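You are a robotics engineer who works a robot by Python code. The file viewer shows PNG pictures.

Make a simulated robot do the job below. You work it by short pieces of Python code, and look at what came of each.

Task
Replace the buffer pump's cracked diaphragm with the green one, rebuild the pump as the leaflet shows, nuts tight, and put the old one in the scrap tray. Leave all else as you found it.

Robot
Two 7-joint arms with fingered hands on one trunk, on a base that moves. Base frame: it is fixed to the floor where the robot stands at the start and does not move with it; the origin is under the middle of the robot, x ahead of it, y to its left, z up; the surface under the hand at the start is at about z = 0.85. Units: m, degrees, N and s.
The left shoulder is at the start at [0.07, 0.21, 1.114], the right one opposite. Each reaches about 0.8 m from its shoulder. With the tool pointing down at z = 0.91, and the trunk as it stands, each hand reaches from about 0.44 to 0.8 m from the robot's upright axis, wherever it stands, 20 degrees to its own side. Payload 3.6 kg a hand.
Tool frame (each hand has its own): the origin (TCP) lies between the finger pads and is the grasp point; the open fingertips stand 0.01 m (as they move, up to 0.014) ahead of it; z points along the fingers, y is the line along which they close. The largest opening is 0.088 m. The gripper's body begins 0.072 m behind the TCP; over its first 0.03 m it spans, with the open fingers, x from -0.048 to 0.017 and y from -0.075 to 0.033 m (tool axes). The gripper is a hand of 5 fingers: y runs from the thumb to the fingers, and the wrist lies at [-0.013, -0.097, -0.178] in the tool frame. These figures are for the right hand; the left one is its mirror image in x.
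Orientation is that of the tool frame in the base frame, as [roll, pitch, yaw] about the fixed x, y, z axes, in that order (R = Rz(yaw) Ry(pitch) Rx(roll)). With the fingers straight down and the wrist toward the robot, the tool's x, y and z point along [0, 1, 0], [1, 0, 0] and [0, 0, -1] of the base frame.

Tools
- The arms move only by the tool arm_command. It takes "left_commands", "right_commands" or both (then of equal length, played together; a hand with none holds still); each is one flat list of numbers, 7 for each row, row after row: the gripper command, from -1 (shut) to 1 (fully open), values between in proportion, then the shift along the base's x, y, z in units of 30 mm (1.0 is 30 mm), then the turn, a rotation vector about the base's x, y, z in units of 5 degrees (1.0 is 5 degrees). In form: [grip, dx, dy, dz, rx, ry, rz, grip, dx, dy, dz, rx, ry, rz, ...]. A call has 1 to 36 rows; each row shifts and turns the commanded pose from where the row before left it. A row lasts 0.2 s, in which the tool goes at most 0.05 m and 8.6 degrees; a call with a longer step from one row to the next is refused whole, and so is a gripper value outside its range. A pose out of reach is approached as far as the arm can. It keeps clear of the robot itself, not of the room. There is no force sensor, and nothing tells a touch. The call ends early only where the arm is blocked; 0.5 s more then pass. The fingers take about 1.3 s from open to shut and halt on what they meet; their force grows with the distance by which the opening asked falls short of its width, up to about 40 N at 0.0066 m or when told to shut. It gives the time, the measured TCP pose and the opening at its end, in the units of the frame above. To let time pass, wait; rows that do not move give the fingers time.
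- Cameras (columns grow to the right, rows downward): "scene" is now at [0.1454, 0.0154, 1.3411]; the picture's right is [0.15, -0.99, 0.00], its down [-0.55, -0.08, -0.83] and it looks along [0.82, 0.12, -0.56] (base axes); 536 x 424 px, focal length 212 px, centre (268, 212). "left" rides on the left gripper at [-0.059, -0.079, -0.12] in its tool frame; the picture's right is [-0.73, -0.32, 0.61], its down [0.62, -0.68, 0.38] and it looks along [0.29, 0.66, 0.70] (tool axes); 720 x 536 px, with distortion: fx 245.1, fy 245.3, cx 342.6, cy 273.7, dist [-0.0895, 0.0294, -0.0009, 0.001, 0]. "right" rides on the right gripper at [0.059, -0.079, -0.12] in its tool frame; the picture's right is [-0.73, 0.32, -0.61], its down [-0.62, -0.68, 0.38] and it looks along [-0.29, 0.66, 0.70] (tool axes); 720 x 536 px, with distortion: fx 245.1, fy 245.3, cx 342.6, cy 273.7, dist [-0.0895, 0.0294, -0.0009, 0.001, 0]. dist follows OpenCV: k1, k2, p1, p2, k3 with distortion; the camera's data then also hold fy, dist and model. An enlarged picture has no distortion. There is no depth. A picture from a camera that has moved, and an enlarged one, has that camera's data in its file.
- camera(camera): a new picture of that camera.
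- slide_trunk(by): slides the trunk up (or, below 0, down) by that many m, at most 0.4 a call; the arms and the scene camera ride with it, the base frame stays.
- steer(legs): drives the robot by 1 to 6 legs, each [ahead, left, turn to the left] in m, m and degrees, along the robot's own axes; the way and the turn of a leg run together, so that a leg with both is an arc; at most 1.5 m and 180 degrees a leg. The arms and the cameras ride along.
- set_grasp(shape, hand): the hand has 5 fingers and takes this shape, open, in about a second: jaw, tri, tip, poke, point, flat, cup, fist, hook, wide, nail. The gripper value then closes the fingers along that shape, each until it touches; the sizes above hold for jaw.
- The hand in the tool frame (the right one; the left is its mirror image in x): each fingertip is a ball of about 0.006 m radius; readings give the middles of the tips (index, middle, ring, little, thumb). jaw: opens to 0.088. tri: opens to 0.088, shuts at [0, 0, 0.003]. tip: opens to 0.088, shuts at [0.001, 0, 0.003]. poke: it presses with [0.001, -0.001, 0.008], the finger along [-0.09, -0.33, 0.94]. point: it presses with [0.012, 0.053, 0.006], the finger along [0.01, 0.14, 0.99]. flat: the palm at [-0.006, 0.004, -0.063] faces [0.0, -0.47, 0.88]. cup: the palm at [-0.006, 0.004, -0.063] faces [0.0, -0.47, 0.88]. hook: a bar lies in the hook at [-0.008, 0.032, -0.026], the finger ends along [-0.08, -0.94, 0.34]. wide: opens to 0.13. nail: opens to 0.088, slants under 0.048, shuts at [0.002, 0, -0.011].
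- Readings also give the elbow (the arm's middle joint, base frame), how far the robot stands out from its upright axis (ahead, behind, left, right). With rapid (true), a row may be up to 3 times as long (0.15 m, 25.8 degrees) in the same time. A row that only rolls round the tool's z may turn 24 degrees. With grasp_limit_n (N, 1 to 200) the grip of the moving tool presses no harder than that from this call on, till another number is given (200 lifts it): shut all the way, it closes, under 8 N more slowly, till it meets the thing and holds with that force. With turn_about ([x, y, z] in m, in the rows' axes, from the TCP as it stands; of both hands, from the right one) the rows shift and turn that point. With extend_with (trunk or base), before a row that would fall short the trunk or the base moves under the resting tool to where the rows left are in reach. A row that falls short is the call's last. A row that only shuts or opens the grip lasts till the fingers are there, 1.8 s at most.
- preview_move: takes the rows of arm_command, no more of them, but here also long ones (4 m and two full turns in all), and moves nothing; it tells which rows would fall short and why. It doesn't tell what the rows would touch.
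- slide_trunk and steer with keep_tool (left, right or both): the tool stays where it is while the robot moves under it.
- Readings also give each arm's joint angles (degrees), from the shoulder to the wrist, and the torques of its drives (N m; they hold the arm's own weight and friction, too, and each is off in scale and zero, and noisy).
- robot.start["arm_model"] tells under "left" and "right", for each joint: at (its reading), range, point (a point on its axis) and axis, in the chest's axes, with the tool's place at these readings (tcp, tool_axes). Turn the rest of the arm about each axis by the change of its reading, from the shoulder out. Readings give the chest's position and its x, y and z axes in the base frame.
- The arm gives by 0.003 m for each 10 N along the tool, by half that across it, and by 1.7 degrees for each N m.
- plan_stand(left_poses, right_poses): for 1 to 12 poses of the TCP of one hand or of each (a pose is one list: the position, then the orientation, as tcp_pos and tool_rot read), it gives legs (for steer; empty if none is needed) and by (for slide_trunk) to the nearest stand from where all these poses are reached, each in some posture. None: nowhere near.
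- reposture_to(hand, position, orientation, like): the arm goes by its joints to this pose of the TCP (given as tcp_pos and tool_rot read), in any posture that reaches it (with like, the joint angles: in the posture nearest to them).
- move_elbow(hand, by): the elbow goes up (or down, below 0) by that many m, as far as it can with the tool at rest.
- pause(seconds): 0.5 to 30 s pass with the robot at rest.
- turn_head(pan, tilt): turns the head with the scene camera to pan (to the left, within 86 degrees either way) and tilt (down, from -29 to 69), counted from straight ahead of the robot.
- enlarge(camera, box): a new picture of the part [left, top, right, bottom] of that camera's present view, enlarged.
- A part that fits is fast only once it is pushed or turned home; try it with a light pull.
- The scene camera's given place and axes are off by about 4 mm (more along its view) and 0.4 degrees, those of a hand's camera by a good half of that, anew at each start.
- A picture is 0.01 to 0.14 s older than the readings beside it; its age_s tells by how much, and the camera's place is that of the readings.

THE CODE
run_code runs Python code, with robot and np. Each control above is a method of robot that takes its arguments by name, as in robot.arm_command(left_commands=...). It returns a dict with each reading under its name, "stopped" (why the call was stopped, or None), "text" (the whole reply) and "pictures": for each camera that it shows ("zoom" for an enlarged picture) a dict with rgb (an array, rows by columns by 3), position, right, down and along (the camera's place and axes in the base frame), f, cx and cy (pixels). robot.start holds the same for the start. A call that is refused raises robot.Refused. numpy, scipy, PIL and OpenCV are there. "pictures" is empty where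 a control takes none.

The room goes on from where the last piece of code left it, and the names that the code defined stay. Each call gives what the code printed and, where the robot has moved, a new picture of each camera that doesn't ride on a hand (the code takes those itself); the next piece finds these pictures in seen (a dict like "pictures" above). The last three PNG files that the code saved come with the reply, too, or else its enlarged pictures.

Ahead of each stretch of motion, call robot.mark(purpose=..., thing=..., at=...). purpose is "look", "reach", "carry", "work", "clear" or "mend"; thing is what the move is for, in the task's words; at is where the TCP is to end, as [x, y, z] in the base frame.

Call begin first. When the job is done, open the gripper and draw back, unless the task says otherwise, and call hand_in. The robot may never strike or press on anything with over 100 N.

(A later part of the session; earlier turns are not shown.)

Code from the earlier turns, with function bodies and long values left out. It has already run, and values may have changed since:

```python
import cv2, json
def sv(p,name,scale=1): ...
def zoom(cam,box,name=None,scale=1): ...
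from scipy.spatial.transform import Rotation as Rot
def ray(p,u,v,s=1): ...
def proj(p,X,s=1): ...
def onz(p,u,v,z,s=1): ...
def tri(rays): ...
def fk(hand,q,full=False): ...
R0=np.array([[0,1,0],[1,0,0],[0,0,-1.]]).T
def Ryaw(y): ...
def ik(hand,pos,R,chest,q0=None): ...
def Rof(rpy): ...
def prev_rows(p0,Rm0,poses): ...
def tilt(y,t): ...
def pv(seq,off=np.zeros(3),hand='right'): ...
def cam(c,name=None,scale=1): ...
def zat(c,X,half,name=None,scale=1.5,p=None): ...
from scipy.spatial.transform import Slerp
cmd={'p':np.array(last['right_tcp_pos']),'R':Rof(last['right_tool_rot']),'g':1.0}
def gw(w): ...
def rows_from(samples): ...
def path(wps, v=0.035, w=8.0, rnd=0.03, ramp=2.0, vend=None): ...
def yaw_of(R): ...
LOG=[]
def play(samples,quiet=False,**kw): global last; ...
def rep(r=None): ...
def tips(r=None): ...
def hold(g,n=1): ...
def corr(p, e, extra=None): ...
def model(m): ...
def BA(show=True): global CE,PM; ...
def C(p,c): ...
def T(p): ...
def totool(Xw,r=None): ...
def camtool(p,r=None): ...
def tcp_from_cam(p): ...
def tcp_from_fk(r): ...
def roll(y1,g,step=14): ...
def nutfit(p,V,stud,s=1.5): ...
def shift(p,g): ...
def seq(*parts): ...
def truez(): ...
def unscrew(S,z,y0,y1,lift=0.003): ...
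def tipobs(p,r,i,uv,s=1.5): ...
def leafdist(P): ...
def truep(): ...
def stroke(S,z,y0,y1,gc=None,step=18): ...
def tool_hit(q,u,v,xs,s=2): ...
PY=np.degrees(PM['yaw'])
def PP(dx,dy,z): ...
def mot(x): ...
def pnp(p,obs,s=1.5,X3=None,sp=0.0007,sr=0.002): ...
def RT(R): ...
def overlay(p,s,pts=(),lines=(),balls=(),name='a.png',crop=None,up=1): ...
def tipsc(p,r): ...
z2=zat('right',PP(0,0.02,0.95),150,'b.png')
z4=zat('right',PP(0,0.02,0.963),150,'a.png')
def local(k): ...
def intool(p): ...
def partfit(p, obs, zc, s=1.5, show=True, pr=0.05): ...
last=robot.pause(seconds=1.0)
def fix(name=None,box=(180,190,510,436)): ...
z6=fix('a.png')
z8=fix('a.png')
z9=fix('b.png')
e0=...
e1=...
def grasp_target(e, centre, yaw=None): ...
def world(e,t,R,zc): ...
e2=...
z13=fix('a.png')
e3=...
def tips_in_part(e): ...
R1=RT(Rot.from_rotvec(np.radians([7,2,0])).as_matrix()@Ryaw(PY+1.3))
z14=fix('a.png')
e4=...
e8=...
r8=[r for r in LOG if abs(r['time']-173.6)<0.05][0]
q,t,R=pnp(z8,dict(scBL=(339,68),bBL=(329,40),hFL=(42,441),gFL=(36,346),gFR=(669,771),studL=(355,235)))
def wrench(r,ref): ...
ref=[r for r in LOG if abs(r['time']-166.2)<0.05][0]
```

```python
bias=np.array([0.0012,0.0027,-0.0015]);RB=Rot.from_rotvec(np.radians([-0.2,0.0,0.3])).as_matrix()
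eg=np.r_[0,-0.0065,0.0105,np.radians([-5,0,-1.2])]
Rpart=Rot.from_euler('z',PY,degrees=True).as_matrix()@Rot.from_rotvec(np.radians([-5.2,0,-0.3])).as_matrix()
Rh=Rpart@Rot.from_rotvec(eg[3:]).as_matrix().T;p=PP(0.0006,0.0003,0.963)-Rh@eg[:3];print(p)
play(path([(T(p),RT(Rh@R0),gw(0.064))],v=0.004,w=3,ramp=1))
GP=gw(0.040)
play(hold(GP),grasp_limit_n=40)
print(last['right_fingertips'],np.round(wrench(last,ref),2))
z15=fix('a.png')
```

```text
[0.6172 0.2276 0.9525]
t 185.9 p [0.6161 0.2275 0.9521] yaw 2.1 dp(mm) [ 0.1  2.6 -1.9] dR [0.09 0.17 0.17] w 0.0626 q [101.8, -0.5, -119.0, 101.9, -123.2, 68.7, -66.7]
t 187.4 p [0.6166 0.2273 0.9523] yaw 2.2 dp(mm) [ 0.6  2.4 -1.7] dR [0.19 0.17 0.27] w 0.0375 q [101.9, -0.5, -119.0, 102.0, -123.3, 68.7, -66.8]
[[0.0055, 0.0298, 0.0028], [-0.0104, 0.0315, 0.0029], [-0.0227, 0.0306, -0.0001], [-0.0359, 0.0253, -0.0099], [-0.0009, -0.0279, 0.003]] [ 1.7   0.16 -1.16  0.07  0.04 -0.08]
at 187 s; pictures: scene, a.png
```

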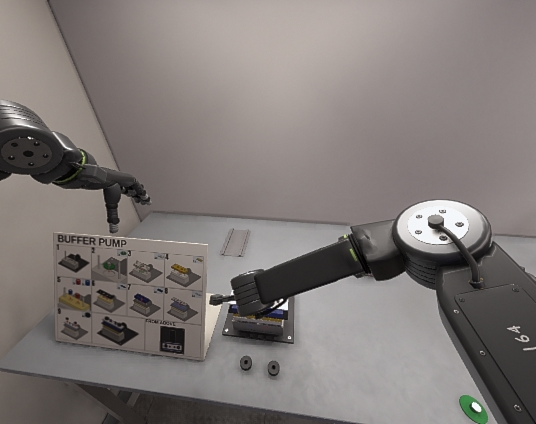

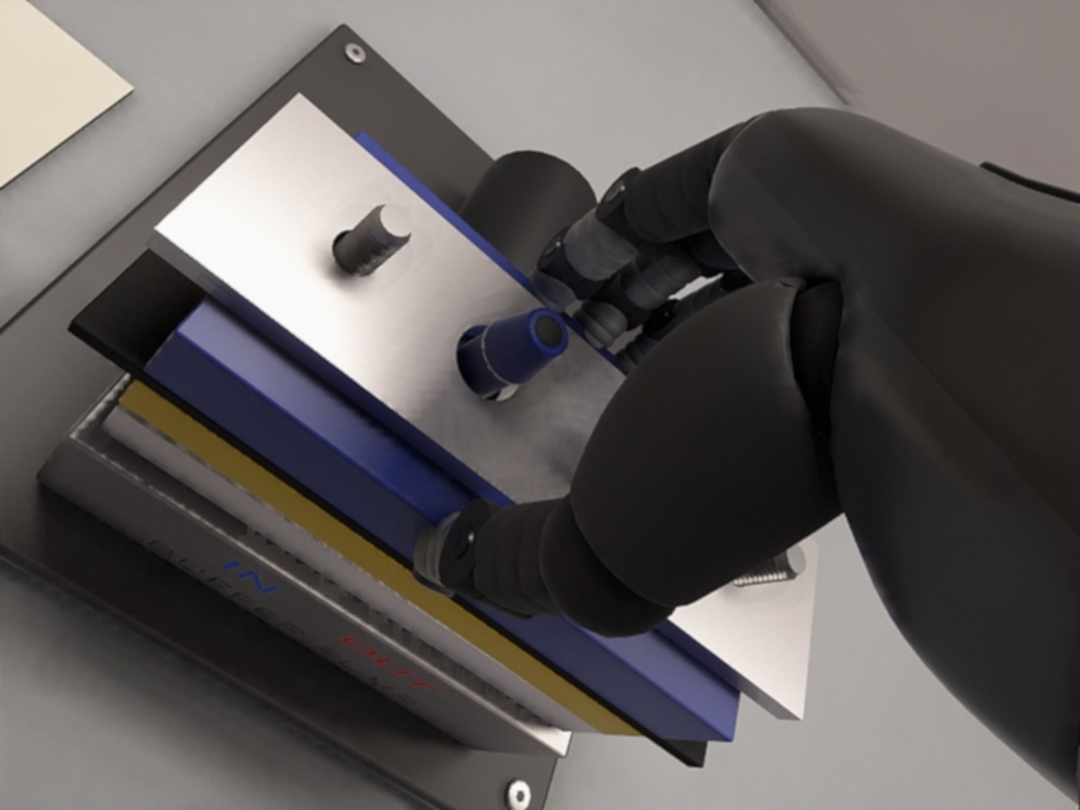

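```python
def RR(t): return [r for r in LOG if abs(r['time']-t)<0.05][0]
def tp(e,r): return np.round((np.array(r['right_fingertips'])@R0.T-e[:3])@Rot.from_rotvec(e[3:]).as_matrix()*1000+[0,0,9.9],1)
eA=partfit(z2,dict(stBL=(366,72),stFL=(196,221),blFL=(221,346),blBL=(436,116),barbL=(657,342),stFR=(950,797),blbFL=(187,393)),0.945)
eB=partfit(z4,dict(stBL=(352,79),stFL=(182,232),blFL=(208,353),blBL=(421,123),barbL=(637,352),stFR=(925,795),blbFL=(173,397)),0.945)
eC=partfit(z6,dict(stBL=(281,89),stFL=(129,224),blFL=(151,330),blBL=(342,127),barbL=(525,335),stFR=(774,725),blbFL=(118,369),blFR=(704,741)),0.945)
e9=partfit(z9,dict(stBL=(286,58),stFL=(125,187),blFL=(155,301),blBL=(352,101),barbL=(554,296),stFR=(840,720),blbFL=(124,351),blFR=(770,737)),0.945)
e15=partfit(z15,dict(stBL=(300,93),stFL=(154,227),blFL=(177,329),blBL=(362,131),barbL=(547,331),stFR=(802,719),blbFL=(143,370),blFR=(733,741)),0.945)
for n,e,t in (('2 grip',eA,167.7),('2 +12',eB,169.1),('2 +30',eC,172.0),('3 open',e9,175.9),('3 grip',e0,177.1),('3 +12',e1,178.4),('3 lev',e2,179.7),('3 lev2',e3,181.3),('now',e15,187.4)):
    print(n,tp(e,RR(t)).tolist())
```

```text
in hand mm [ 1.1396 -3.3181 -1.5778] deg [-0.4526 -0.4505 -1.0125] rms 0.9512374661003077
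in hand mm [-0.1207 -4.1174 -5.1736] deg [-0.0159 -0.5888 -1.0445] rms 0.8622048932476942
in hand mm [ -0.0529  -3.3511 -11.2485] deg [ 1.1066 -0.6091 -1.5552] rms 1.291600258659526
in hand mm [-0.2551 -1.9278  1.1166] deg [-2.2328  0.9507 -1.3717] rms 1.3902955197426876
in hand mm [ 1.6968 -6.548  -8.6398] deg [-0.285  -0.2482 -1.5419] rms 1.6002616599940018
2 grip [[27.7, 8.5, 8.1], [28.8, -5.1, 8.2], [29.5, -18.7, 11.5], [30.4, -32.0, 21.4], [-29.8, 3.6, 9.2]]
2 +12 [[29.8, 9.2, 10.1], [29.4, -5.6, 10.8], [30.1, -19.5, 14.4], [34.7, -31.1, 24.8], [-30.2, 3.6, 12.1]]
2 +30 [[28.7, 9.8, 17.2], [29.2, -4.4, 17.8], [29.4, -18.6, 21.2], [35.7, -31.3, 30.7], [-30.7, 3.7, 18.0]]
3 open [[39.3, 8.6, 6.9], [39.6, -5.8, 6.3], [39.4, -19.7, 9.0], [38.8, -32.1, 18.8], [-40.3, 0.9, 6.1]]
3 grip [[27.5, 7.2, 6.2], [28.4, -5.8, 7.1], [28.9, -20.7, 8.0], [33.5, -33.1, 18.6], [-28.3, 2.1, 5.9]]
3 +12 [[23.3, 9.0, 4.9], [28.0, -4.6, 3.8], [28.4, -18.2, 5.5], [29.8, -31.7, 15.8], [-29.4, 4.2, 8.3]]
3 lev [[23.7, 8.6, 5.9], [28.8, -5.9, 2.6], [28.9, -18.0, 3.9], [29.8, -34.1, 12.8], [-28.0, 3.7, 6.8]]
3 lev2 [[22.3, 9.6, 2.9], [22.9, -7.1, -2.0], [27.3, -19.9, -1.9], [28.5, -35.5, 5.6], [-29.6, 2.6, 6.1]]
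now [[27.8, 12.8, 15.7], [29.9, -3.1, 15.5], [29.4, -15.4, 18.4], [24.5, -28.8, 28.2], [-29.7, 4.8, 15.7]]
at 187 s; pictures: none, as the robot has not moved
```

```python
robot.mark(purpose='carry',thing='blue head and steel plate',at=[0.72,0.03,0.866])
play(path([(cmd['p']+[0,0,0.014],cmd['R'],GP)],v=0.008,ramp=0.8))
print(last['right_fingertips'],np.round(wrench(last,ref),2))
z16=fix('a.png')
```

```text
t 188.6 p [0.6165 0.2286 0.9655] yaw 2.1 dp(mm) [ 0.5  3.7 -2.5] dR [0.19 0.27 0.17] w 0.0378 q [103.2, 0.0, -117.8, 102.5, -121.7, 69.2, -67.8]
[[0.0055, 0.0298, 0.0028], [-0.0091, 0.0299, 0.0044], [-0.0227, 0.0306, -0.0001], [-0.0359, 0.0253, -0.0099], [-0.0009, -0.0279, 0.003]] [ 1.16 -0.27  4.89  0.04  0.   -0.12]
at 189 s; pictures: scene, a.png
```

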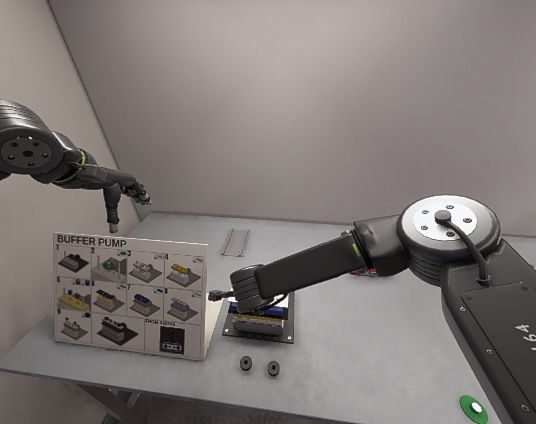

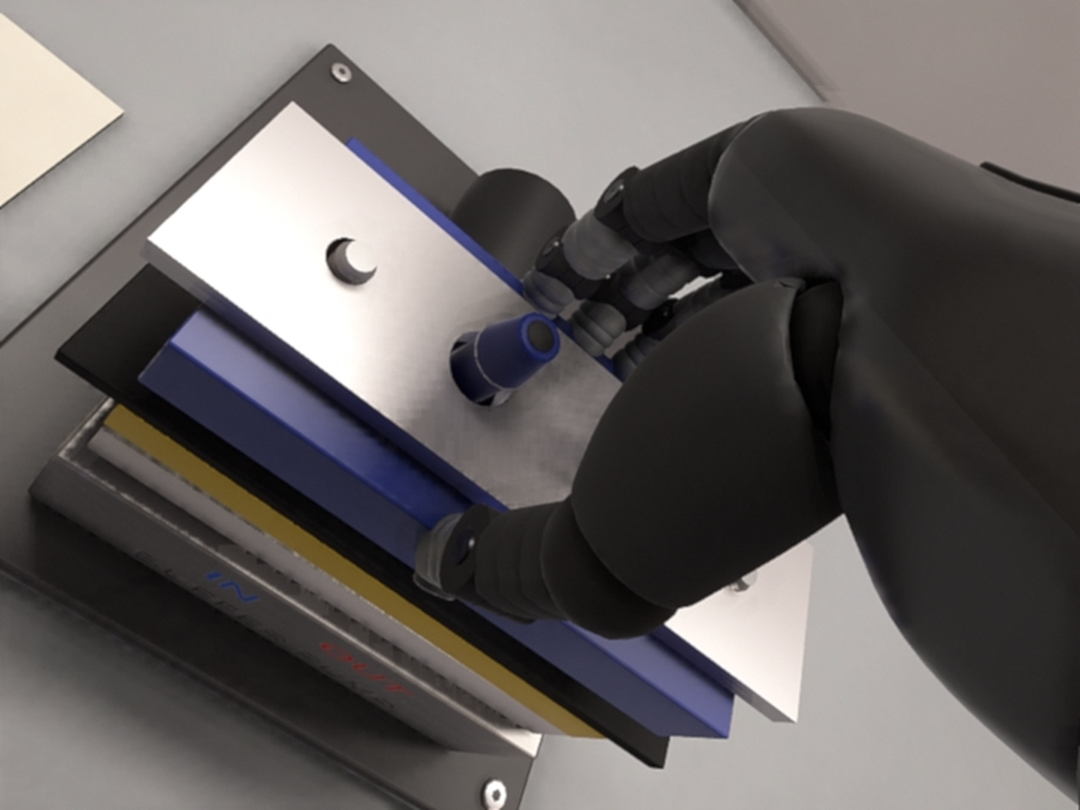

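```python
e16=partfit(z16,dict(stBL=(293,101),stFL=(147,237),blFL=(170,339),blBL=(354,138),barbL=(539,335),stFR=(797,721),blbFL=(138,378),blFR=(727,738)),0.945)
q,t,R=pnp(z16,dict(scBL=(341,72),bBL=(331,43),hFL=(56,453),gFL=(54,354),gFR=(662,768),studL=(359,258),scFR=(494,795)))
world(e16,t,R,0.945);print(tp(e16,last).tolist())
def track(p0,p1,pts,s=1.5,w=14):
    a=cv2.resize(cv2.cvtColor(np.asarray(p0['rgb']).astype('uint8'),cv2.COLOR_RGB2GRAY),None,fx=s,fy=s,interpolation=cv2.INTER_CUBIC)
    b=cv2.resize(cv2.cvtColor(np.asarray(p1['rgb']).astype('uint8'),cv2.COLOR_RGB2GRAY),None,fx=s,fy=s,interpolation=cv2.INTER_CUBIC)
    out={}
    for k,(u,v) in pts.items():
        u,v=int(u),int(v);T_=a[v-w:v+w+1,u-w:u+w+1];S=45;x0=max(u-w-S,0);y0=max(v-w-S,0)
        m=cv2.matchTemplate(b[y0:v+w+S+1,x0:u+w+S+1],T_,cv2.TM_CCOEFF_NORMED);_,sc,_,(x,y)=cv2.minMaxLoc(m)
        def sub(l,c,r): return 0.5*(l-r)/(l-2*c+r) if l-2*c+r<0 else 0
        dx=sub(*m[y,x-1:x+2]) if 0<x<m.shape[1]-1 else 0;dy=sub(*m[y-1:y+2,x]) if 0<y<m.shape[0]-1 else 0
        if sc>0.8: out[k]=(round(float(x0+x+w+dx+pts[k][0]-u),1),round(float(y0+y+w+dy+pts[k][1]-v),1))
    return out
O16=dict(stBL=(293,101),stFL=(147,237),blFL=(170,339),blBL=(354,138),barbL=(539,335),stFR=(797,721),blbFL=(138,378),blFR=(727,738))
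last=robot.pause(seconds=2.0);rep();print(last['right_fingertips'],np.round(wrench(last,ref),2))
z17=fix('a.png');O17=track(z16,z17,O16);print(O17);e17=partfit(z17,O17,0.945)
```

```text
in hand mm [  1.3445  -6.5566 -10.4228] deg [-0.6002 -0.3127 -1.1756] rms 0.9784017488121083
pnp rms px 1.5 corr [ 0.1701  0.7493  0.7208 -0.2151 -0.2278  1.8361] tcp [0.6163 0.2278 0.9662] -cmd [ 0.3556  2.9049 -1.8022] rot [0.06   0.0973 0.4003]
part off mm [ 1.086   0.466  10.7421] deg [-0.536  -0.1861 -0.1759]
[[28.2, 12.6, 17.5], [28.6, -2.0, 15.7], [29.6, -15.6, 20.1], [24.7, -29.1, 29.8], [-29.3, 5.0, 17.5]]
t 190.6 p [0.6176 0.2273 0.9653] yaw 2.4 dp(mm) [ 1.6  2.4 -2.7] dR [-0.01  0.16  0.47] w 0.0434 q [103.3, 0.0, -117.8, 102.6, -121.6, 69.2, -67.9]
[[0.0045, 0.0292, 0.003], [-0.0091, 0.0299, 0.0044], [-0.0221, 0.0293, 0.0], [-0.0362, 0.0237, -0.0102], [0.0, -0.0283, 0.0028]] [-0.08 -0.1   4.15  0.09  0.04 -0.03]
{'stBL': (298.7, 99.4), 'stFL': (155.2, 231.8), 'blFL': (171.2, 332.8), 'blBL': (357.2, 136.9), 'barbL': (543.4, 339.7), 'stFR': (776.3, 723.0), 'blbFL': (135.0, 374.9), 'blFR': (709.5, 740.8)}
in hand mm [  0.789   -6.1825 -12.28  ] deg [ 2.2112  1.0508 -1.4385] rms 1.2712742729003579
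at 191 s; pictures: scene, a.png
```

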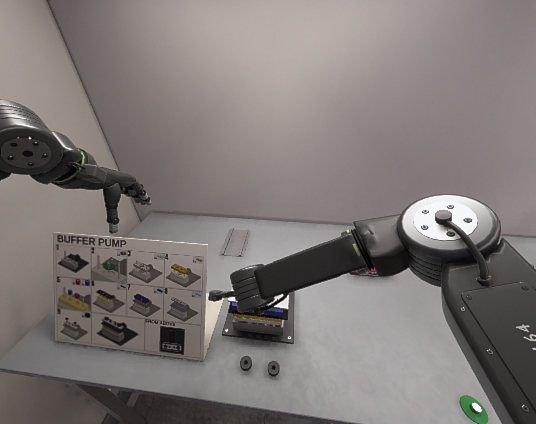

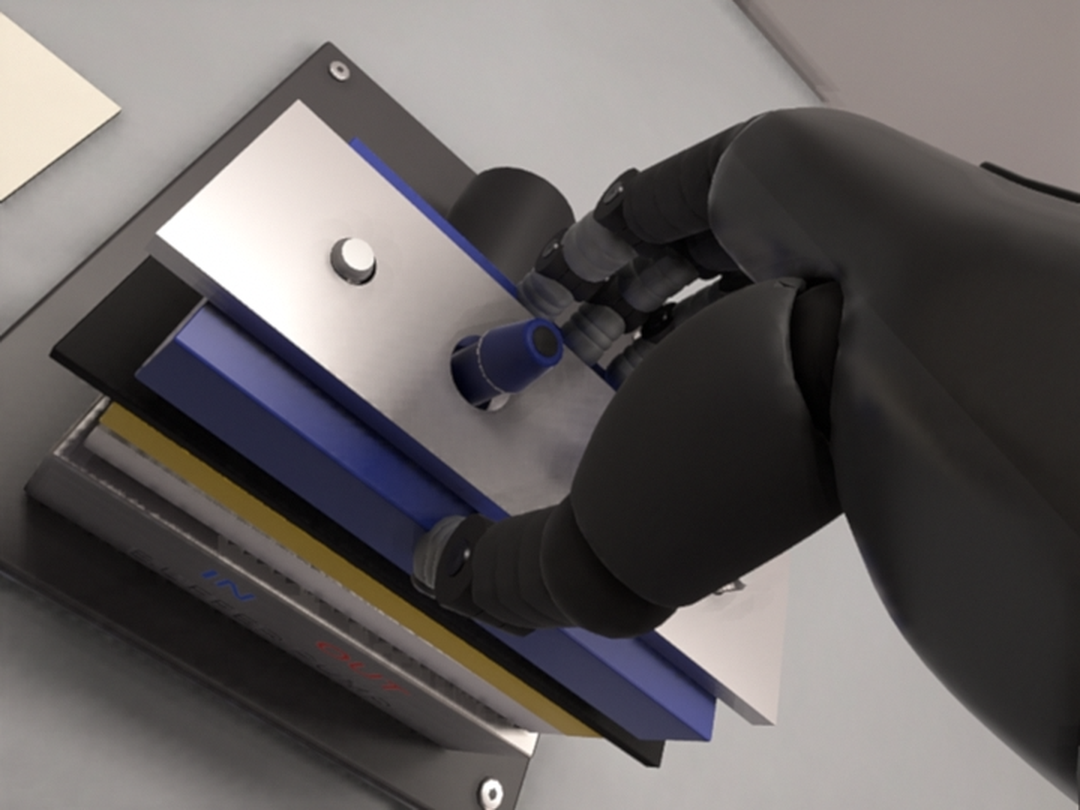

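```python
robot.mark(purpose='mend',thing='blue head',at=list(PP(0,0.006,0.9415)))
play(path([(cmd['p']+[-0.0005,0,-0.0085],cmd['R'],GP)],v=0.006,ramp=0.8),quiet=True)
bias=np.array([0.0006,0.0027,-0.0012]);RB=Rot.from_rotvec(np.radians([-0.05,0.1,0.35])).as_matrix()
eg=np.r_[0.0005,-0.006,0.0040,np.radians([-5,0,-1.2])]
p,R=grasp_target(eg,PP(0,0,0.945));print(p)
nom=dict(right_fingertips=[[0.005,0.0295,0.003],[-0.009,0.0295,0.0032],[-0.023,0.0295,0.0],[-0.036,0.03,-0.010],[0,-0.029,0.003]]);print(tp(eg,nom).tolist())
play(hold(gw(0.068)),quiet=True)
play(path([(T(p),RT(R),gw(0.068))],v=0.008,w=3,ramp=1))
z18=fix('a.png')
play(hold(GP))
print(last['right_fingertips'],np.round(wrench(last,ref),2))
z19=fix('b.png')
```

```text
[0.6161 0.2272 0.9415]
[[28.8, 12.2, 3.9], [29.0, -1.8, 2.5], [29.3, -16.0, 4.5], [30.1, -29.8, 13.3], [-29.6, 6.0, 3.4]]
t 194.9 p [0.6163 0.2261 0.9407] yaw 2.6 dp(mm) [ 0.8  1.6 -2. ] dR [-0.25  0.14  0.42] w 0.0697 q [99.6, 2.2, -119.7, 103.9, -128.9, 65.4, -62.8]
t 196.3 p [0.6166 0.2273 0.9429] yaw 2.8 dp(mm) [1.1 2.8 0.2] dR [-0.15  0.05  0.61] w 0.0371 q [99.8, 2.3, -119.6, 104.0, -128.9, 65.4, -63.0]
[[0.0056, 0.0298, 0.0037], [-0.009, 0.0296, 0.0029], [-0.0232, 0.0297, 0.0], [-0.0368, 0.0318, -0.01], [0.0002, -0.028, 0.0026]] [-1.82 -0.04 -4.46  0.02 -0.   -0.09]
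at 196 s; pictures: scene, a.png, b.png
```

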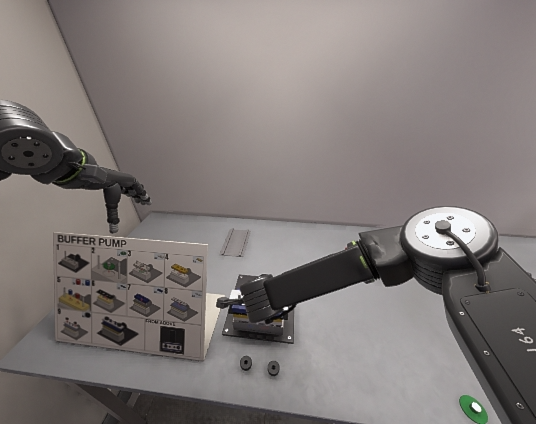

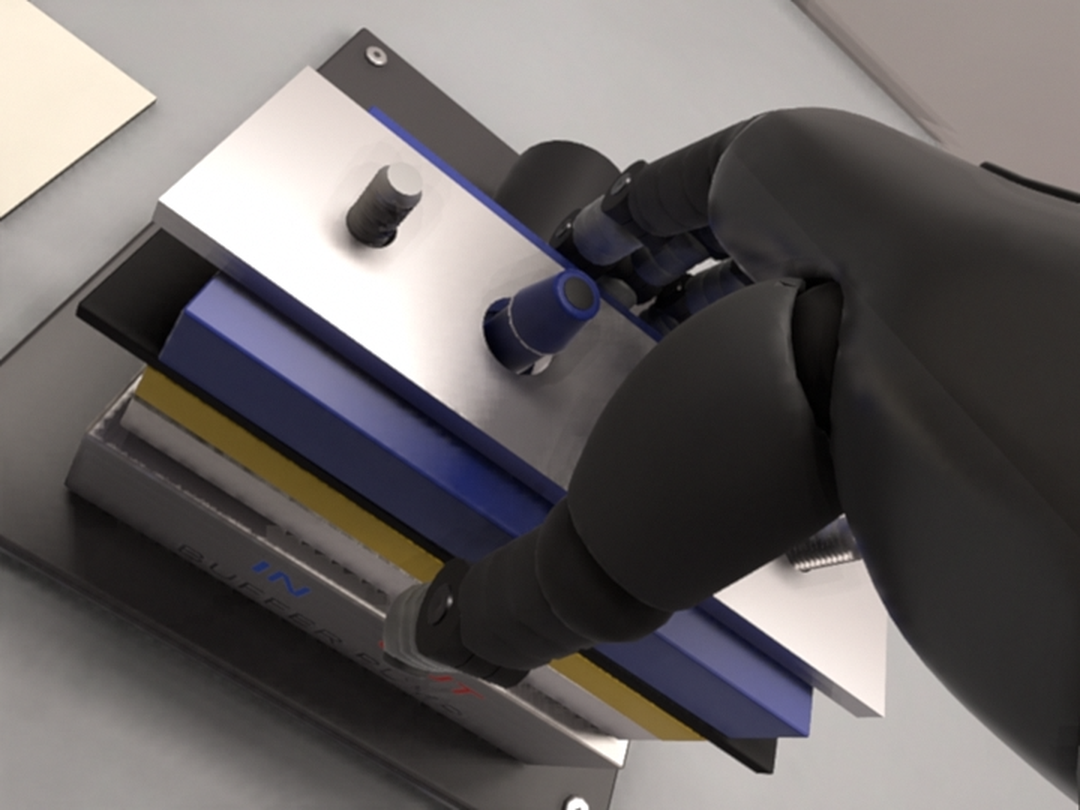

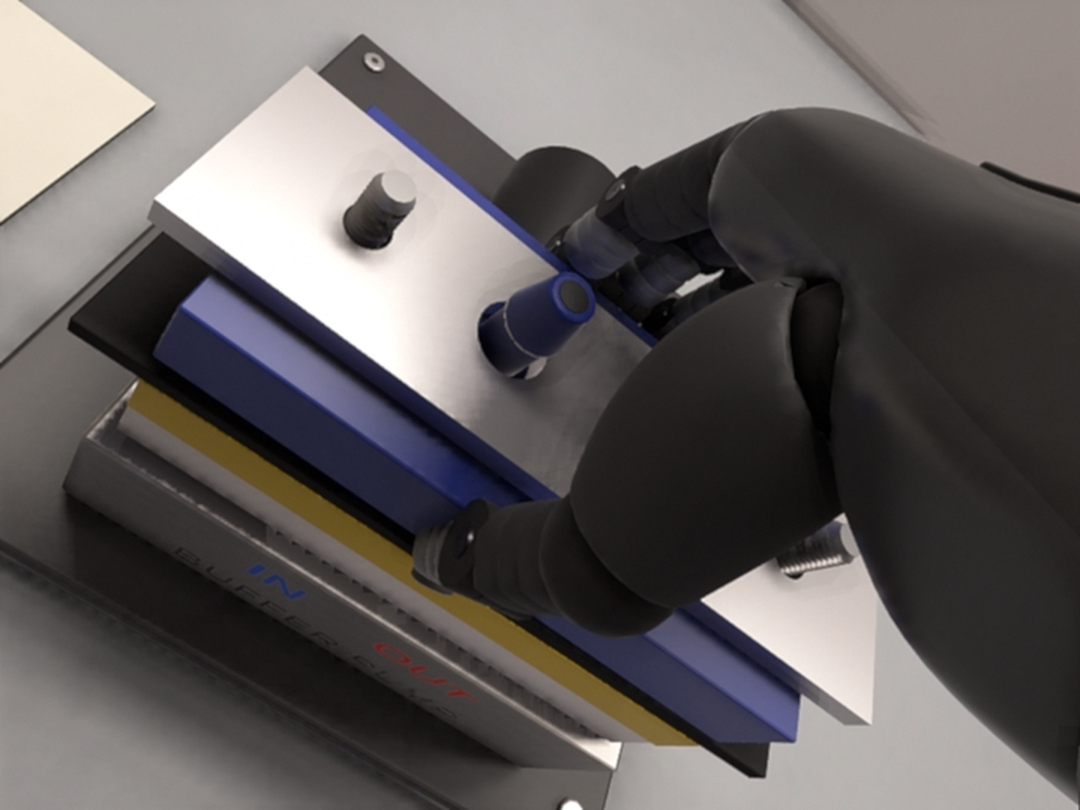

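```python
O19=dict(stBL=(308,66),stFL=(155,197),blFL=(181,306),blBL=(375,106),barbL=(573,295),stFR=(871,724),blbFL=(152,354),blFR=(795,741))
e19=partfit(z19,O19,0.945);print(tp(e19,last).tolist())
robot.mark(purpose='carry',thing='blue head and steel plate',at=[0.72,0.03,0.866])
play(path([(cmd['p']+[0,0,0.018],cmd['R'],GP)],v=0.008,ramp=0.8))
print(last['right_fingertips'],np.round(wrench(last,ref),2))
z20=fix('a.png');O20=track(z19,z20,O19);print(O20);e20=partfit(z20,O20,0.945);print(tp(e20,last).tolist())
last=robot.pause(seconds=1.5);rep();print(last['right_fingertips'],np.round(wrench(last,ref),2))
z21=fix('b.png');O21=track(z20,z21,O20);print(O21);e21=partfit(z21,O21,0.945);print(tp(e21,last).tolist())
```

```text
in hand mm [ 1.4041 -5.5521  3.2494] deg [-4.1901 -0.2778 -1.9691] rms 1.1954711550031583
[[28.0, 12.6, 3.7], [28.3, -2.0, 3.4], [28.9, -16.4, 5.3], [31.5, -30.6, 14.2], [-29.6, 5.1, 4.6]]
t 197.8 p [0.6163 0.2277 0.9568] yaw 2.6 dp(mm) [ 0.8  3.2 -3.9] dR [-0.06  0.35  0.44] w 0.0395 q [101.6, 2.8, -118.2, 104.9, -126.6, 66.0, -64.1]
[[0.005, 0.0288, 0.0037], [-0.0094, 0.0287, 0.0034], [-0.024, 0.0283, 0.0001], [-0.0368, 0.0318, -0.01], [0.0003, -0.0304, 0.0029]] [-3.86 -0.29  8.38  0.05 -0.02 -0.07]
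{'stBL': (310.1, 75.6), 'stFL': (155.9, 210.7), 'blFL': (179.3, 324.7), 'blBL': (369.9, 112.1), 'barbL': (571.7, 320.2), 'stFR': (840.3, 730.9), 'blbFL': (145.6, 367.9), 'blFR': (769.1, 750.2)}
in hand mm [-0.3497 -6.2952 -0.1433] deg [-0.7706 -0.1983 -1.2156] rms 1.5542462245640165
[[28.9, 12.0, 6.4], [29.1, -2.4, 6.5], [29.0, -17.1, 9.6], [32.8, -29.9, 19.5], [-30.2, 6.0, 7.3]]
t 199.3 p [0.6163 0.2273 0.9577] yaw 2.6 dp(mm) [ 0.8  2.8 -3. ] dR [-0.06  0.25  0.43] w 0.0438 q [101.6, 2.8, -118.2, 104.9, -126.5, 66.1, -64.1]
[[0.005, 0.0288, 0.0037], [-0.0099, 0.0286, 0.004], [-0.0229, 0.0281, 0.0004], [-0.0361, 0.0292, -0.0096], [-0.0001, -0.0313, 0.0028]] [-4.27 -0.1   5.57  0.02  0.05 -0.07]
{'stBL': (308.5, 78.5), 'stFL': (154.1, 215.2), 'blFL': (177.5, 328.9), 'blBL': (365.0, 112.1), 'barbL': (569.0, 323.1), 'stFR': (838.2, 731.9), 'blbFL': (144.7, 371.3), 'blFR': (767.0, 751.8)}
in hand mm [-0.6038 -6.3439 -0.5892] deg [-0.7554 -0.3701 -1.0665] rms 2.099721192053293
[[29.2, 11.9, 6.8], [29.2, -3.0, 6.3], [29.0, -16.0, 9.7], [30.4, -29.3, 19.5], [-30.8, 5.7, 8.0]]
at 199 s; pictures: scene, a.png, b.png
```

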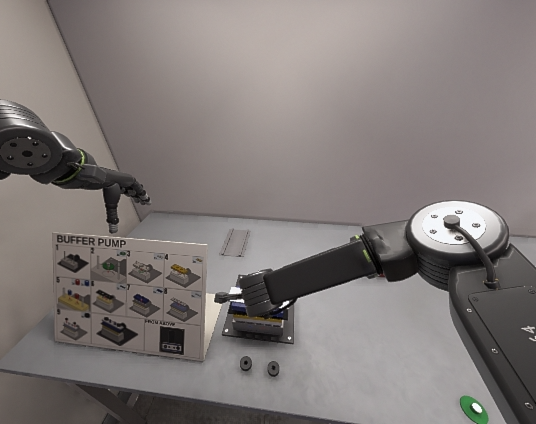

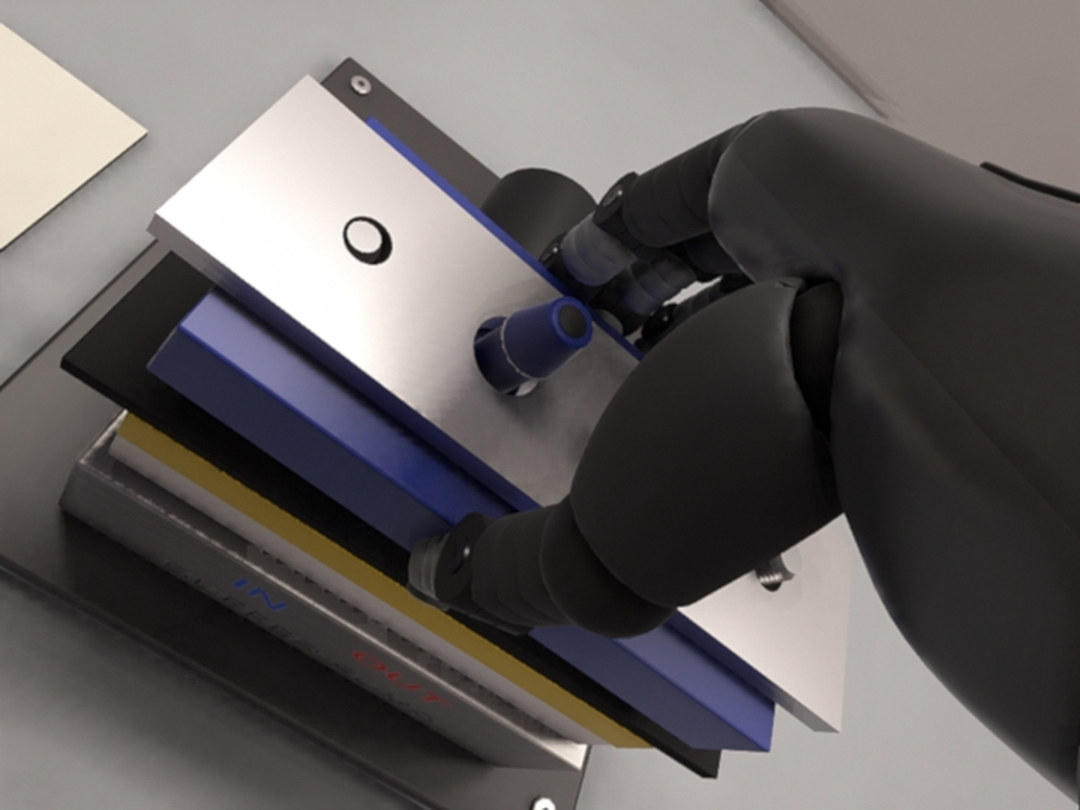

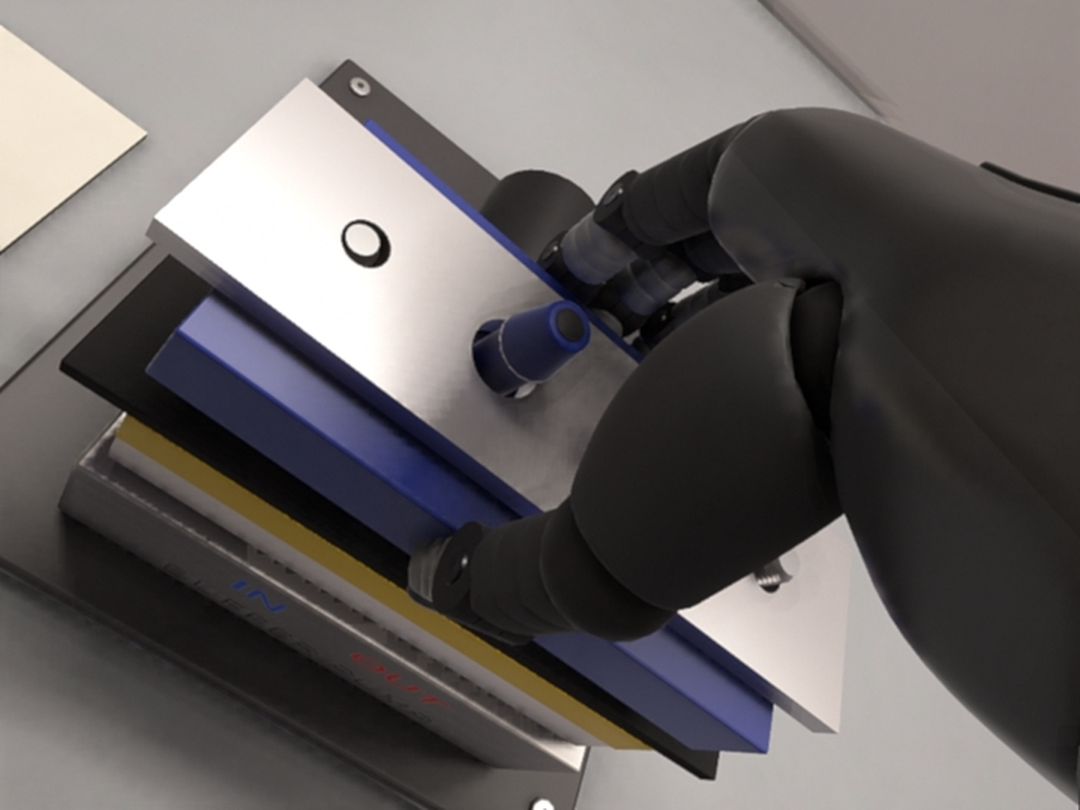

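```python
q,t,R=pnp(z21,dict(scBL=(360,86),bBL=(349,59),hFL=(76,463),gFL=(61,364),gFR=(715,779),studL=(363,242)))
world(e21,t,R,0.945)
bias=np.array([0.0007,0.0028,-0.0022])
p,R=grasp_target(e21,PP(0,0,0.963));p2=p+[0,0,0.040];print(p,T(p)-cmd['p'])
RA=RT(R)
mid=Slerp([0,1],Rot.from_matrix([cmd['R'],RA]))(0.6).as_matrix()
play([((cmd['p']+T(p))/2,mid,GP),(T(p),RA,GP),(T(p)+[0,0,0.012],RA,GP),(T(p)+[0,0,0.028],RA,GP),(T(p2),RA,GP)])
print(last['right_fingertips'],np.round(wrench(last,ref),2))
z22=fix('a.png');O22=track(z21,z22,O21);print(O22)
zt=zat('scene',PP(0,0,0.97),40,'b.png',2)
zt=zat('left',PP(0,0,0.99),90,'c.png')
e22=partfit(z22,O22,0.945);print(tp(e22,last).tolist())
```

```text
pnp rms px 1.9 corr [ 0.2464  0.4327 -0.2596 -0.6018  0.6565 -0.7406] tcp [0.6171 0.2277 0.9583] -cmd [ 1.6163  3.2219 -2.4068] rot [-0.1686  0.0928  0.4059]
part off mm [-0.0662  0.5297 12.2035] deg [ 4.1297 -0.3338  0.1744]
[0.6172 0.2272 0.9637] [ 0.001  -0.      0.0051]
t 200.9 p [0.6169 0.2279 1.0033] yaw 2.3 dp(mm) [ 0.4  3.5 -2.6] dR [-0.11  0.23  0.26] w 0.039 q [107.2, 2.2, -114.3, 104.3, -117.1, 70.2, -70.7]
[[0.0051, 0.0253, 0.0027], [-0.0083, 0.0266, 0.0031], [-0.0221, 0.0266, -0.0004], [-0.0351, 0.0283, -0.0091], [0.0007, -0.0269, 0.0017]] [-1.17 -1.22  2.57  0.1   0.05 -0.06]
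{}
Traceback (most recent call last):
  File "code62", line 13, in <module>
    e22=partfit(z22,O22,0.945);print(tp(e22,last).tolist())
  File "code44", line 8, in partfit
    q=intool(p);ks=list(obs);Y=np.array([LOC[k] for k in ks])-[0,0,zc];uv=np.array([obs[k] for k in ks],float)
                               ~~~~~~~~~~~~~~~~~~~~~~~~~~~~~~^~~~~~~~~
ValueError: operands could not be broadcast together with shapes (0,) (3,)
at 201 s; pictures: scene, a.png, b.png, c.png
```

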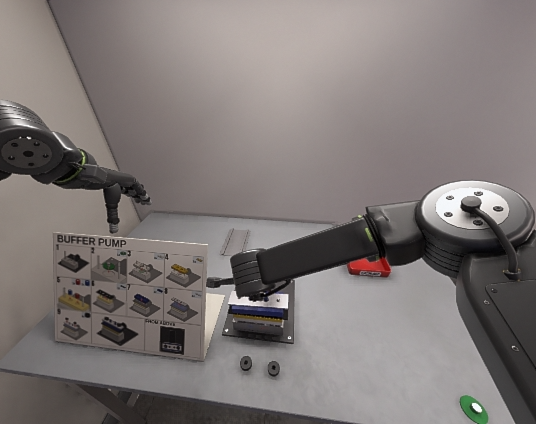

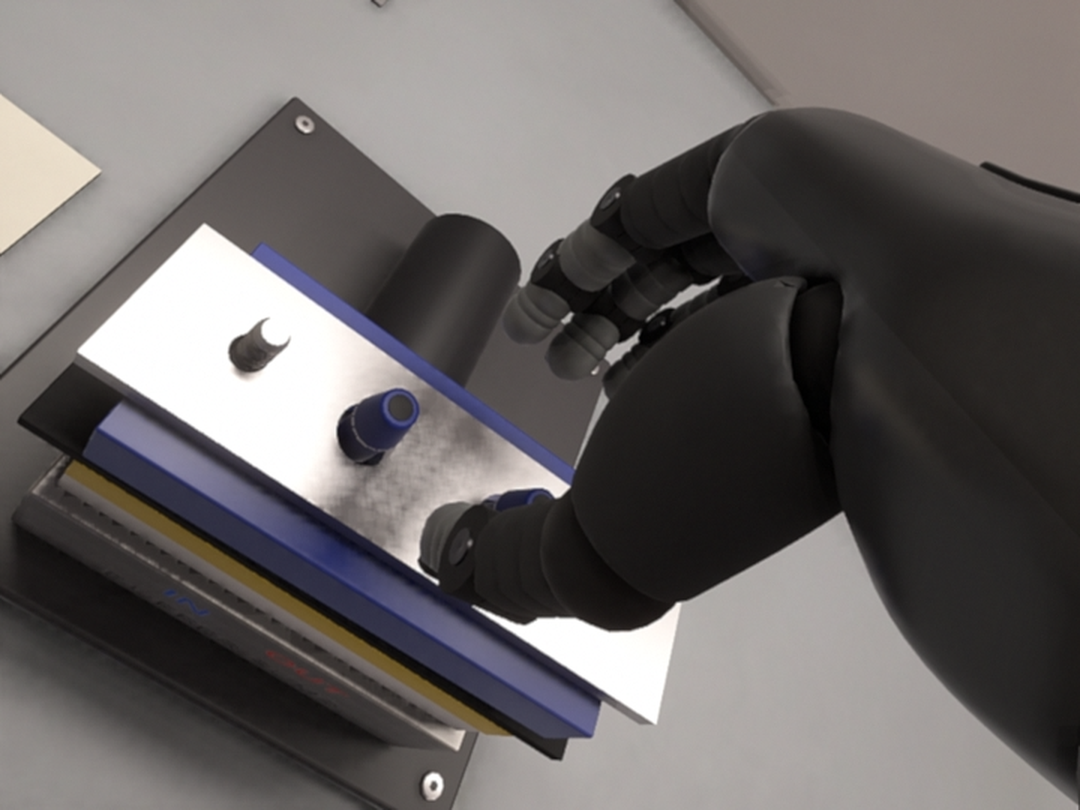

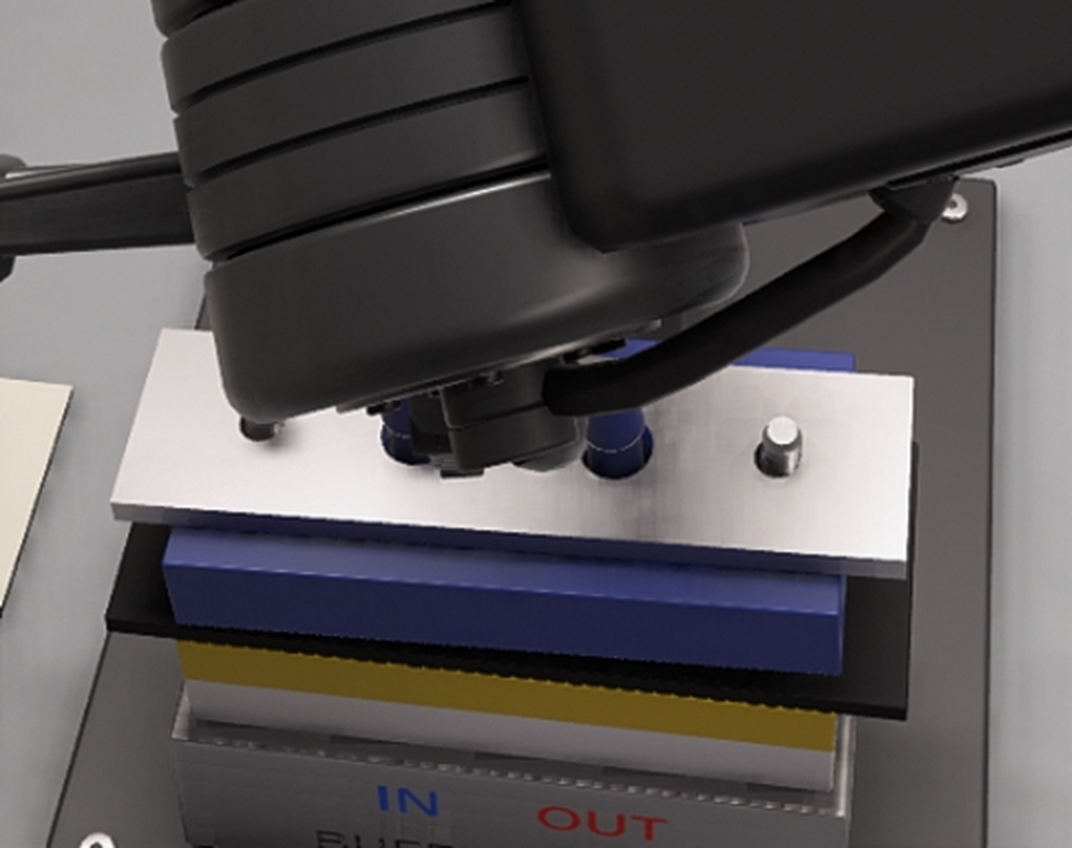

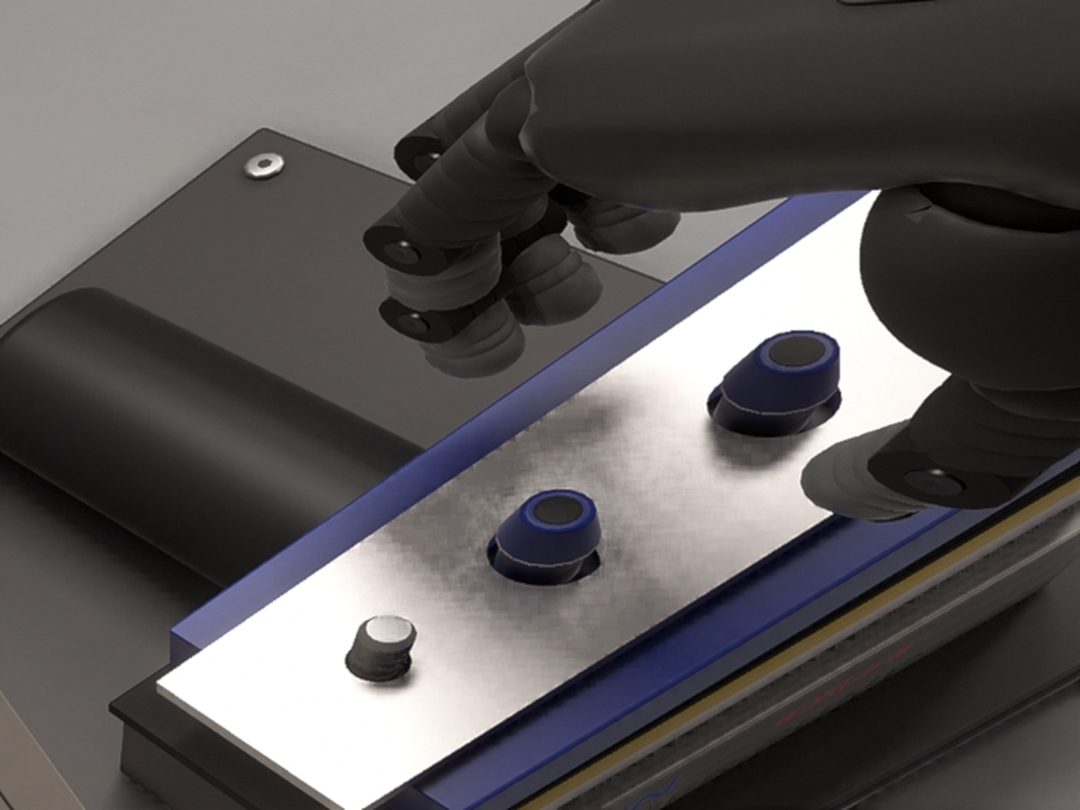

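```python
O22=dict(stBL=(205,223),stFL=(77,353),blFL=(97,430),blBL=(261,243),barbL=(399,407),blbFL=(82,455),blFR=(592,736),stFR=(656,724))
e22=partfit(z22,O22,0.945,pr=0.3)
q,t,R=pnp(z22,dict(scBL=(304,124),scFR=(432,785),bBL=(296,96),gFL=(17,421),gFR=(560,759),studL=(275,331),hFL=(27,491)))
world(e22,t,R,0.945)
zu=zat('scene',PP(-0.028,0.045,0.937),16,'a.png',2)
zv=zat('scene',PP(-0.028,-0.045,0.937),16,'b.png',2)
zw=zat('right',PP(-0.028,0.05,0.937),50,'c.png')
```

```text
in hand mm [ -0.6562  -7.133  -54.9006] deg [-4.1656 -0.1242 -0.7724] rms 1.1258997962172148
pnp rms px 2.0 corr [ 0.2429  0.0166  0.2602 -0.8445  0.5012  0.2524] tcp [0.6176 0.227  1.0039] -cmd [ 1.1183  2.618  -1.9482] rot [-0.1868  0.1007  0.1233]
part off mm [-0.0101 -0.3968  3.9517] deg [-3.548   0.2225  0.0796]
at 201 s; pictures: a.png, b.png, c.png
```

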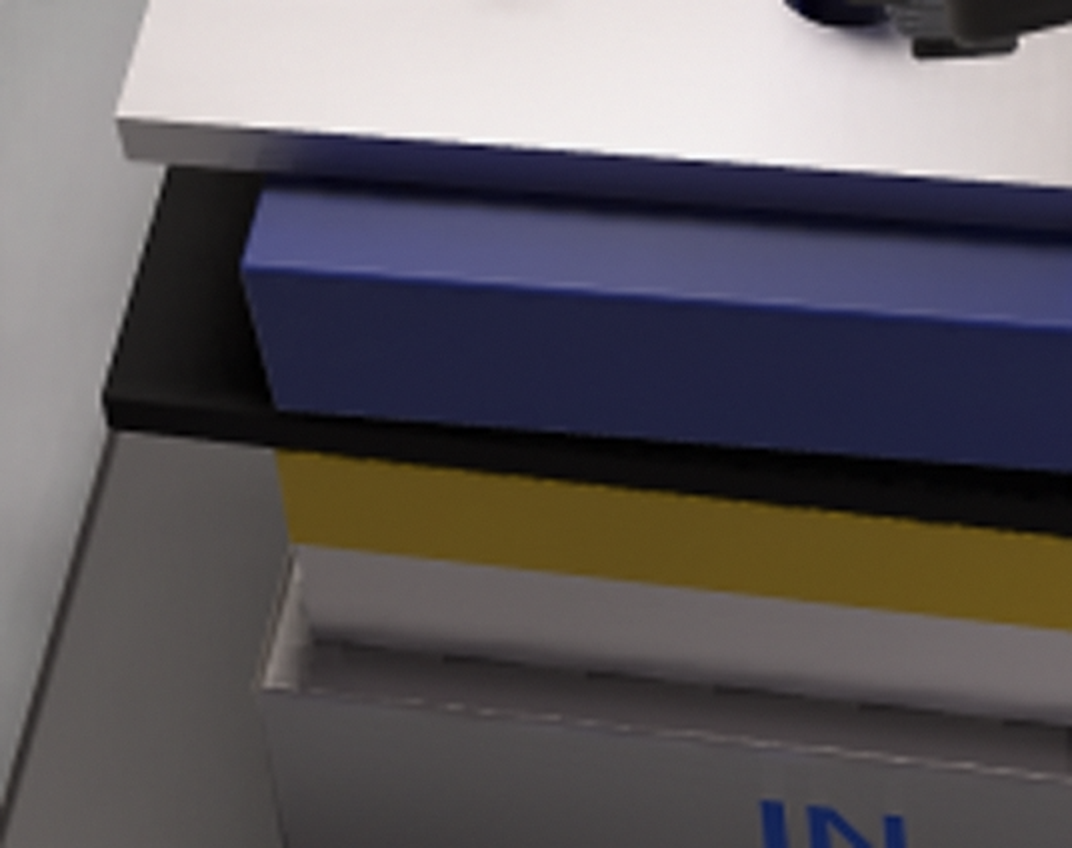

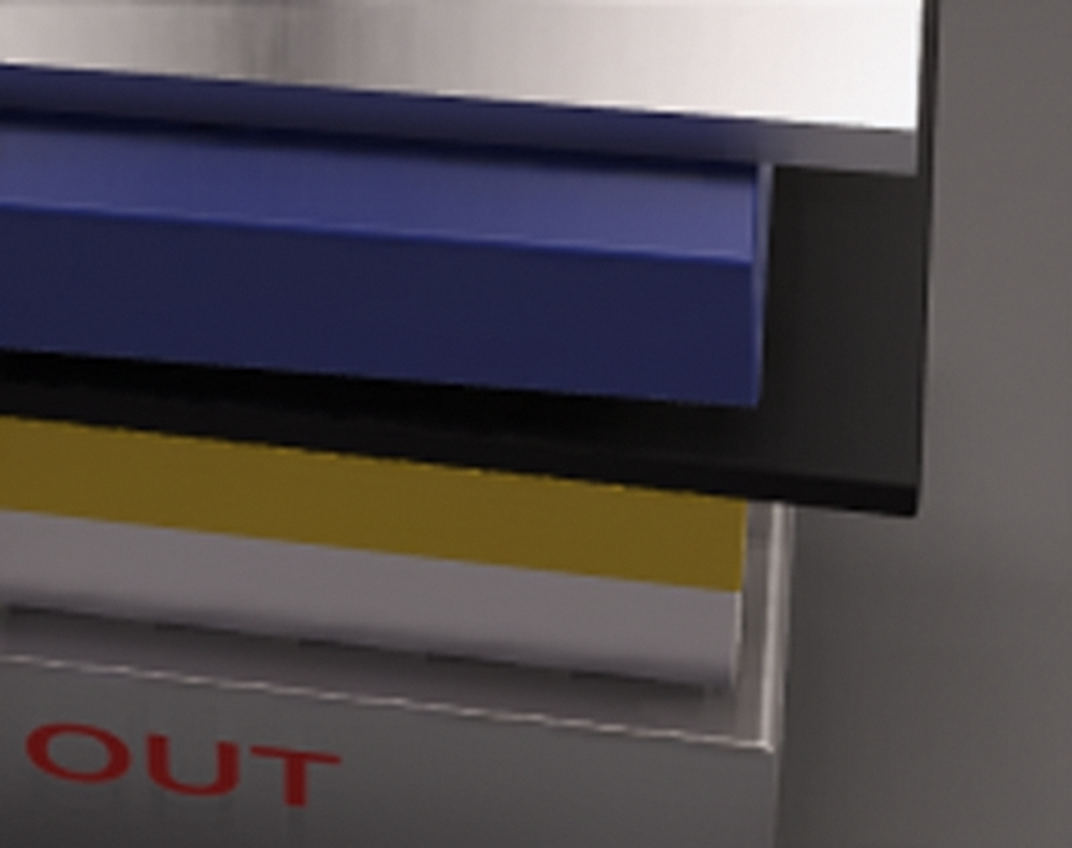

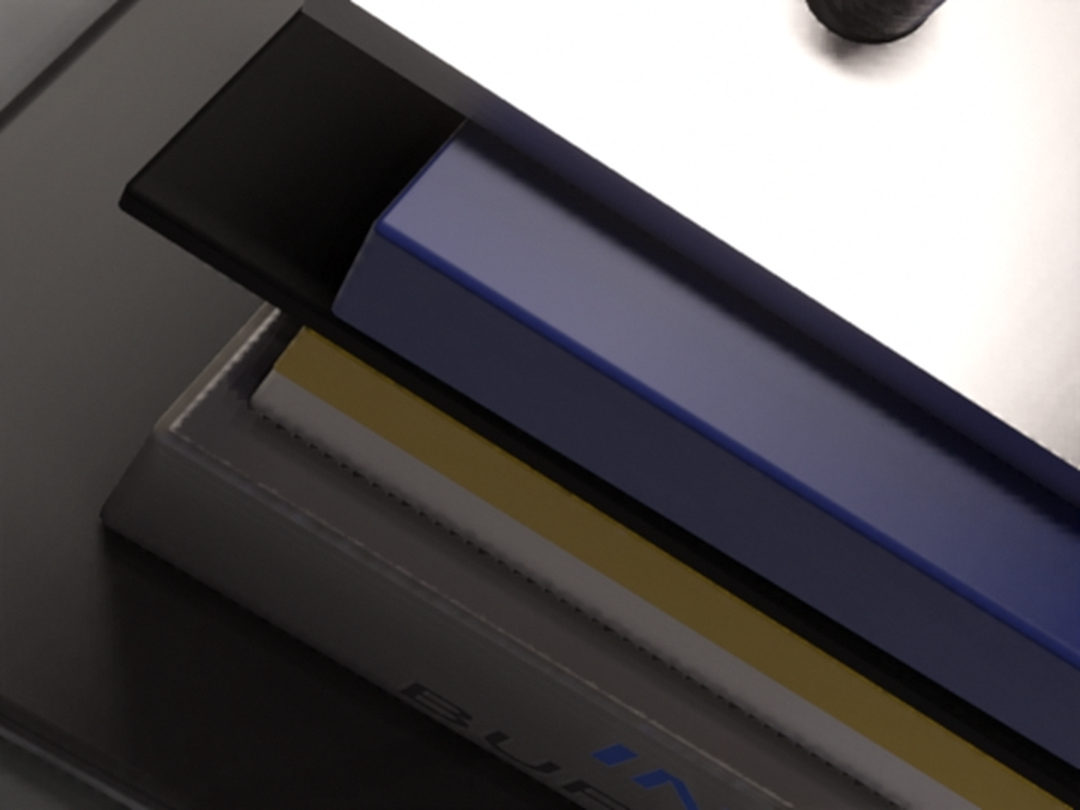

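```python
robot.mark(purpose='mend',thing='blue head',at=list(PP(0,0.006,0.9395)))
bias=np.array([0.0009,0.0027,-0.0018]);RB=Rot.from_rotvec(np.radians([-0.15,0.1,0.3])).as_matrix()
Rh=Rot.from_euler('z',PY+1.2,degrees=True).as_matrix()@Rot.from_euler('x',4.5,degrees=True).as_matrix();Rg=Rh@R0
p=PP(0,0.0055,0.9393)
print(p+np.array(nom['right_fingertips'])@Rg.T-PP(0,0,0.9351))
g=gw(0.069)
play([(cmd['p'].copy(),cmd['R'],g)]+path([(T(p+[0,0,0.03]),RT(Rg),g),(T(p),RT(Rg),g)],v=0.02,w=3,ramp=1.5,rnd=0.005))
print((truep()-cmd['p'])*1000)
z23=fix('a.png');refA=last
GP=gw(0.036)
play(hold(GP))
print(last['right_fingertips'],np.round(wrench(last,refA),2))
z24=fix('b.png')
```

```text
[[ 0.0291  0.012   0.0016]
 [ 0.0297 -0.0019  0.0003]
 [ 0.0304 -0.0161  0.0024]
 [ 0.0315 -0.0298  0.0113]
 [-0.0291  0.0045  0.0012]]
t 203.3 p [0.6181 0.2275 0.9385] yaw 2.6 dp(mm) [ 2.3  3.8 -2.6] dR [0.05 0.11 0.37] w 0.0692 q [99.1, 2.2, -119.6, 103.4, -129.0, 65.6, -63.4]
[ 1.8281  2.9822 -2.276 ]
t 204.7 p [0.6179 0.2289 0.9423] yaw 2.8 dp(mm) [2.1 5.2 1.2] dR [ 0.07 -0.29  0.54] w 0.0337 q [99.5, 2.3, -119.4, 103.5, -129.0, 65.7, -63.6]
[[0.0058, 0.0285, 0.0027], [-0.0094, 0.0285, 0.003], [-0.0225, 0.0297, 0.0003], [-0.0348, 0.0297, -0.01], [-0.0005, -0.0287, 0.0013]] [ 0.97 -0.46 -7.22 -0.03 -0.11 -0.09]
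at 205 s; pictures: scene, a.png, b.png
```

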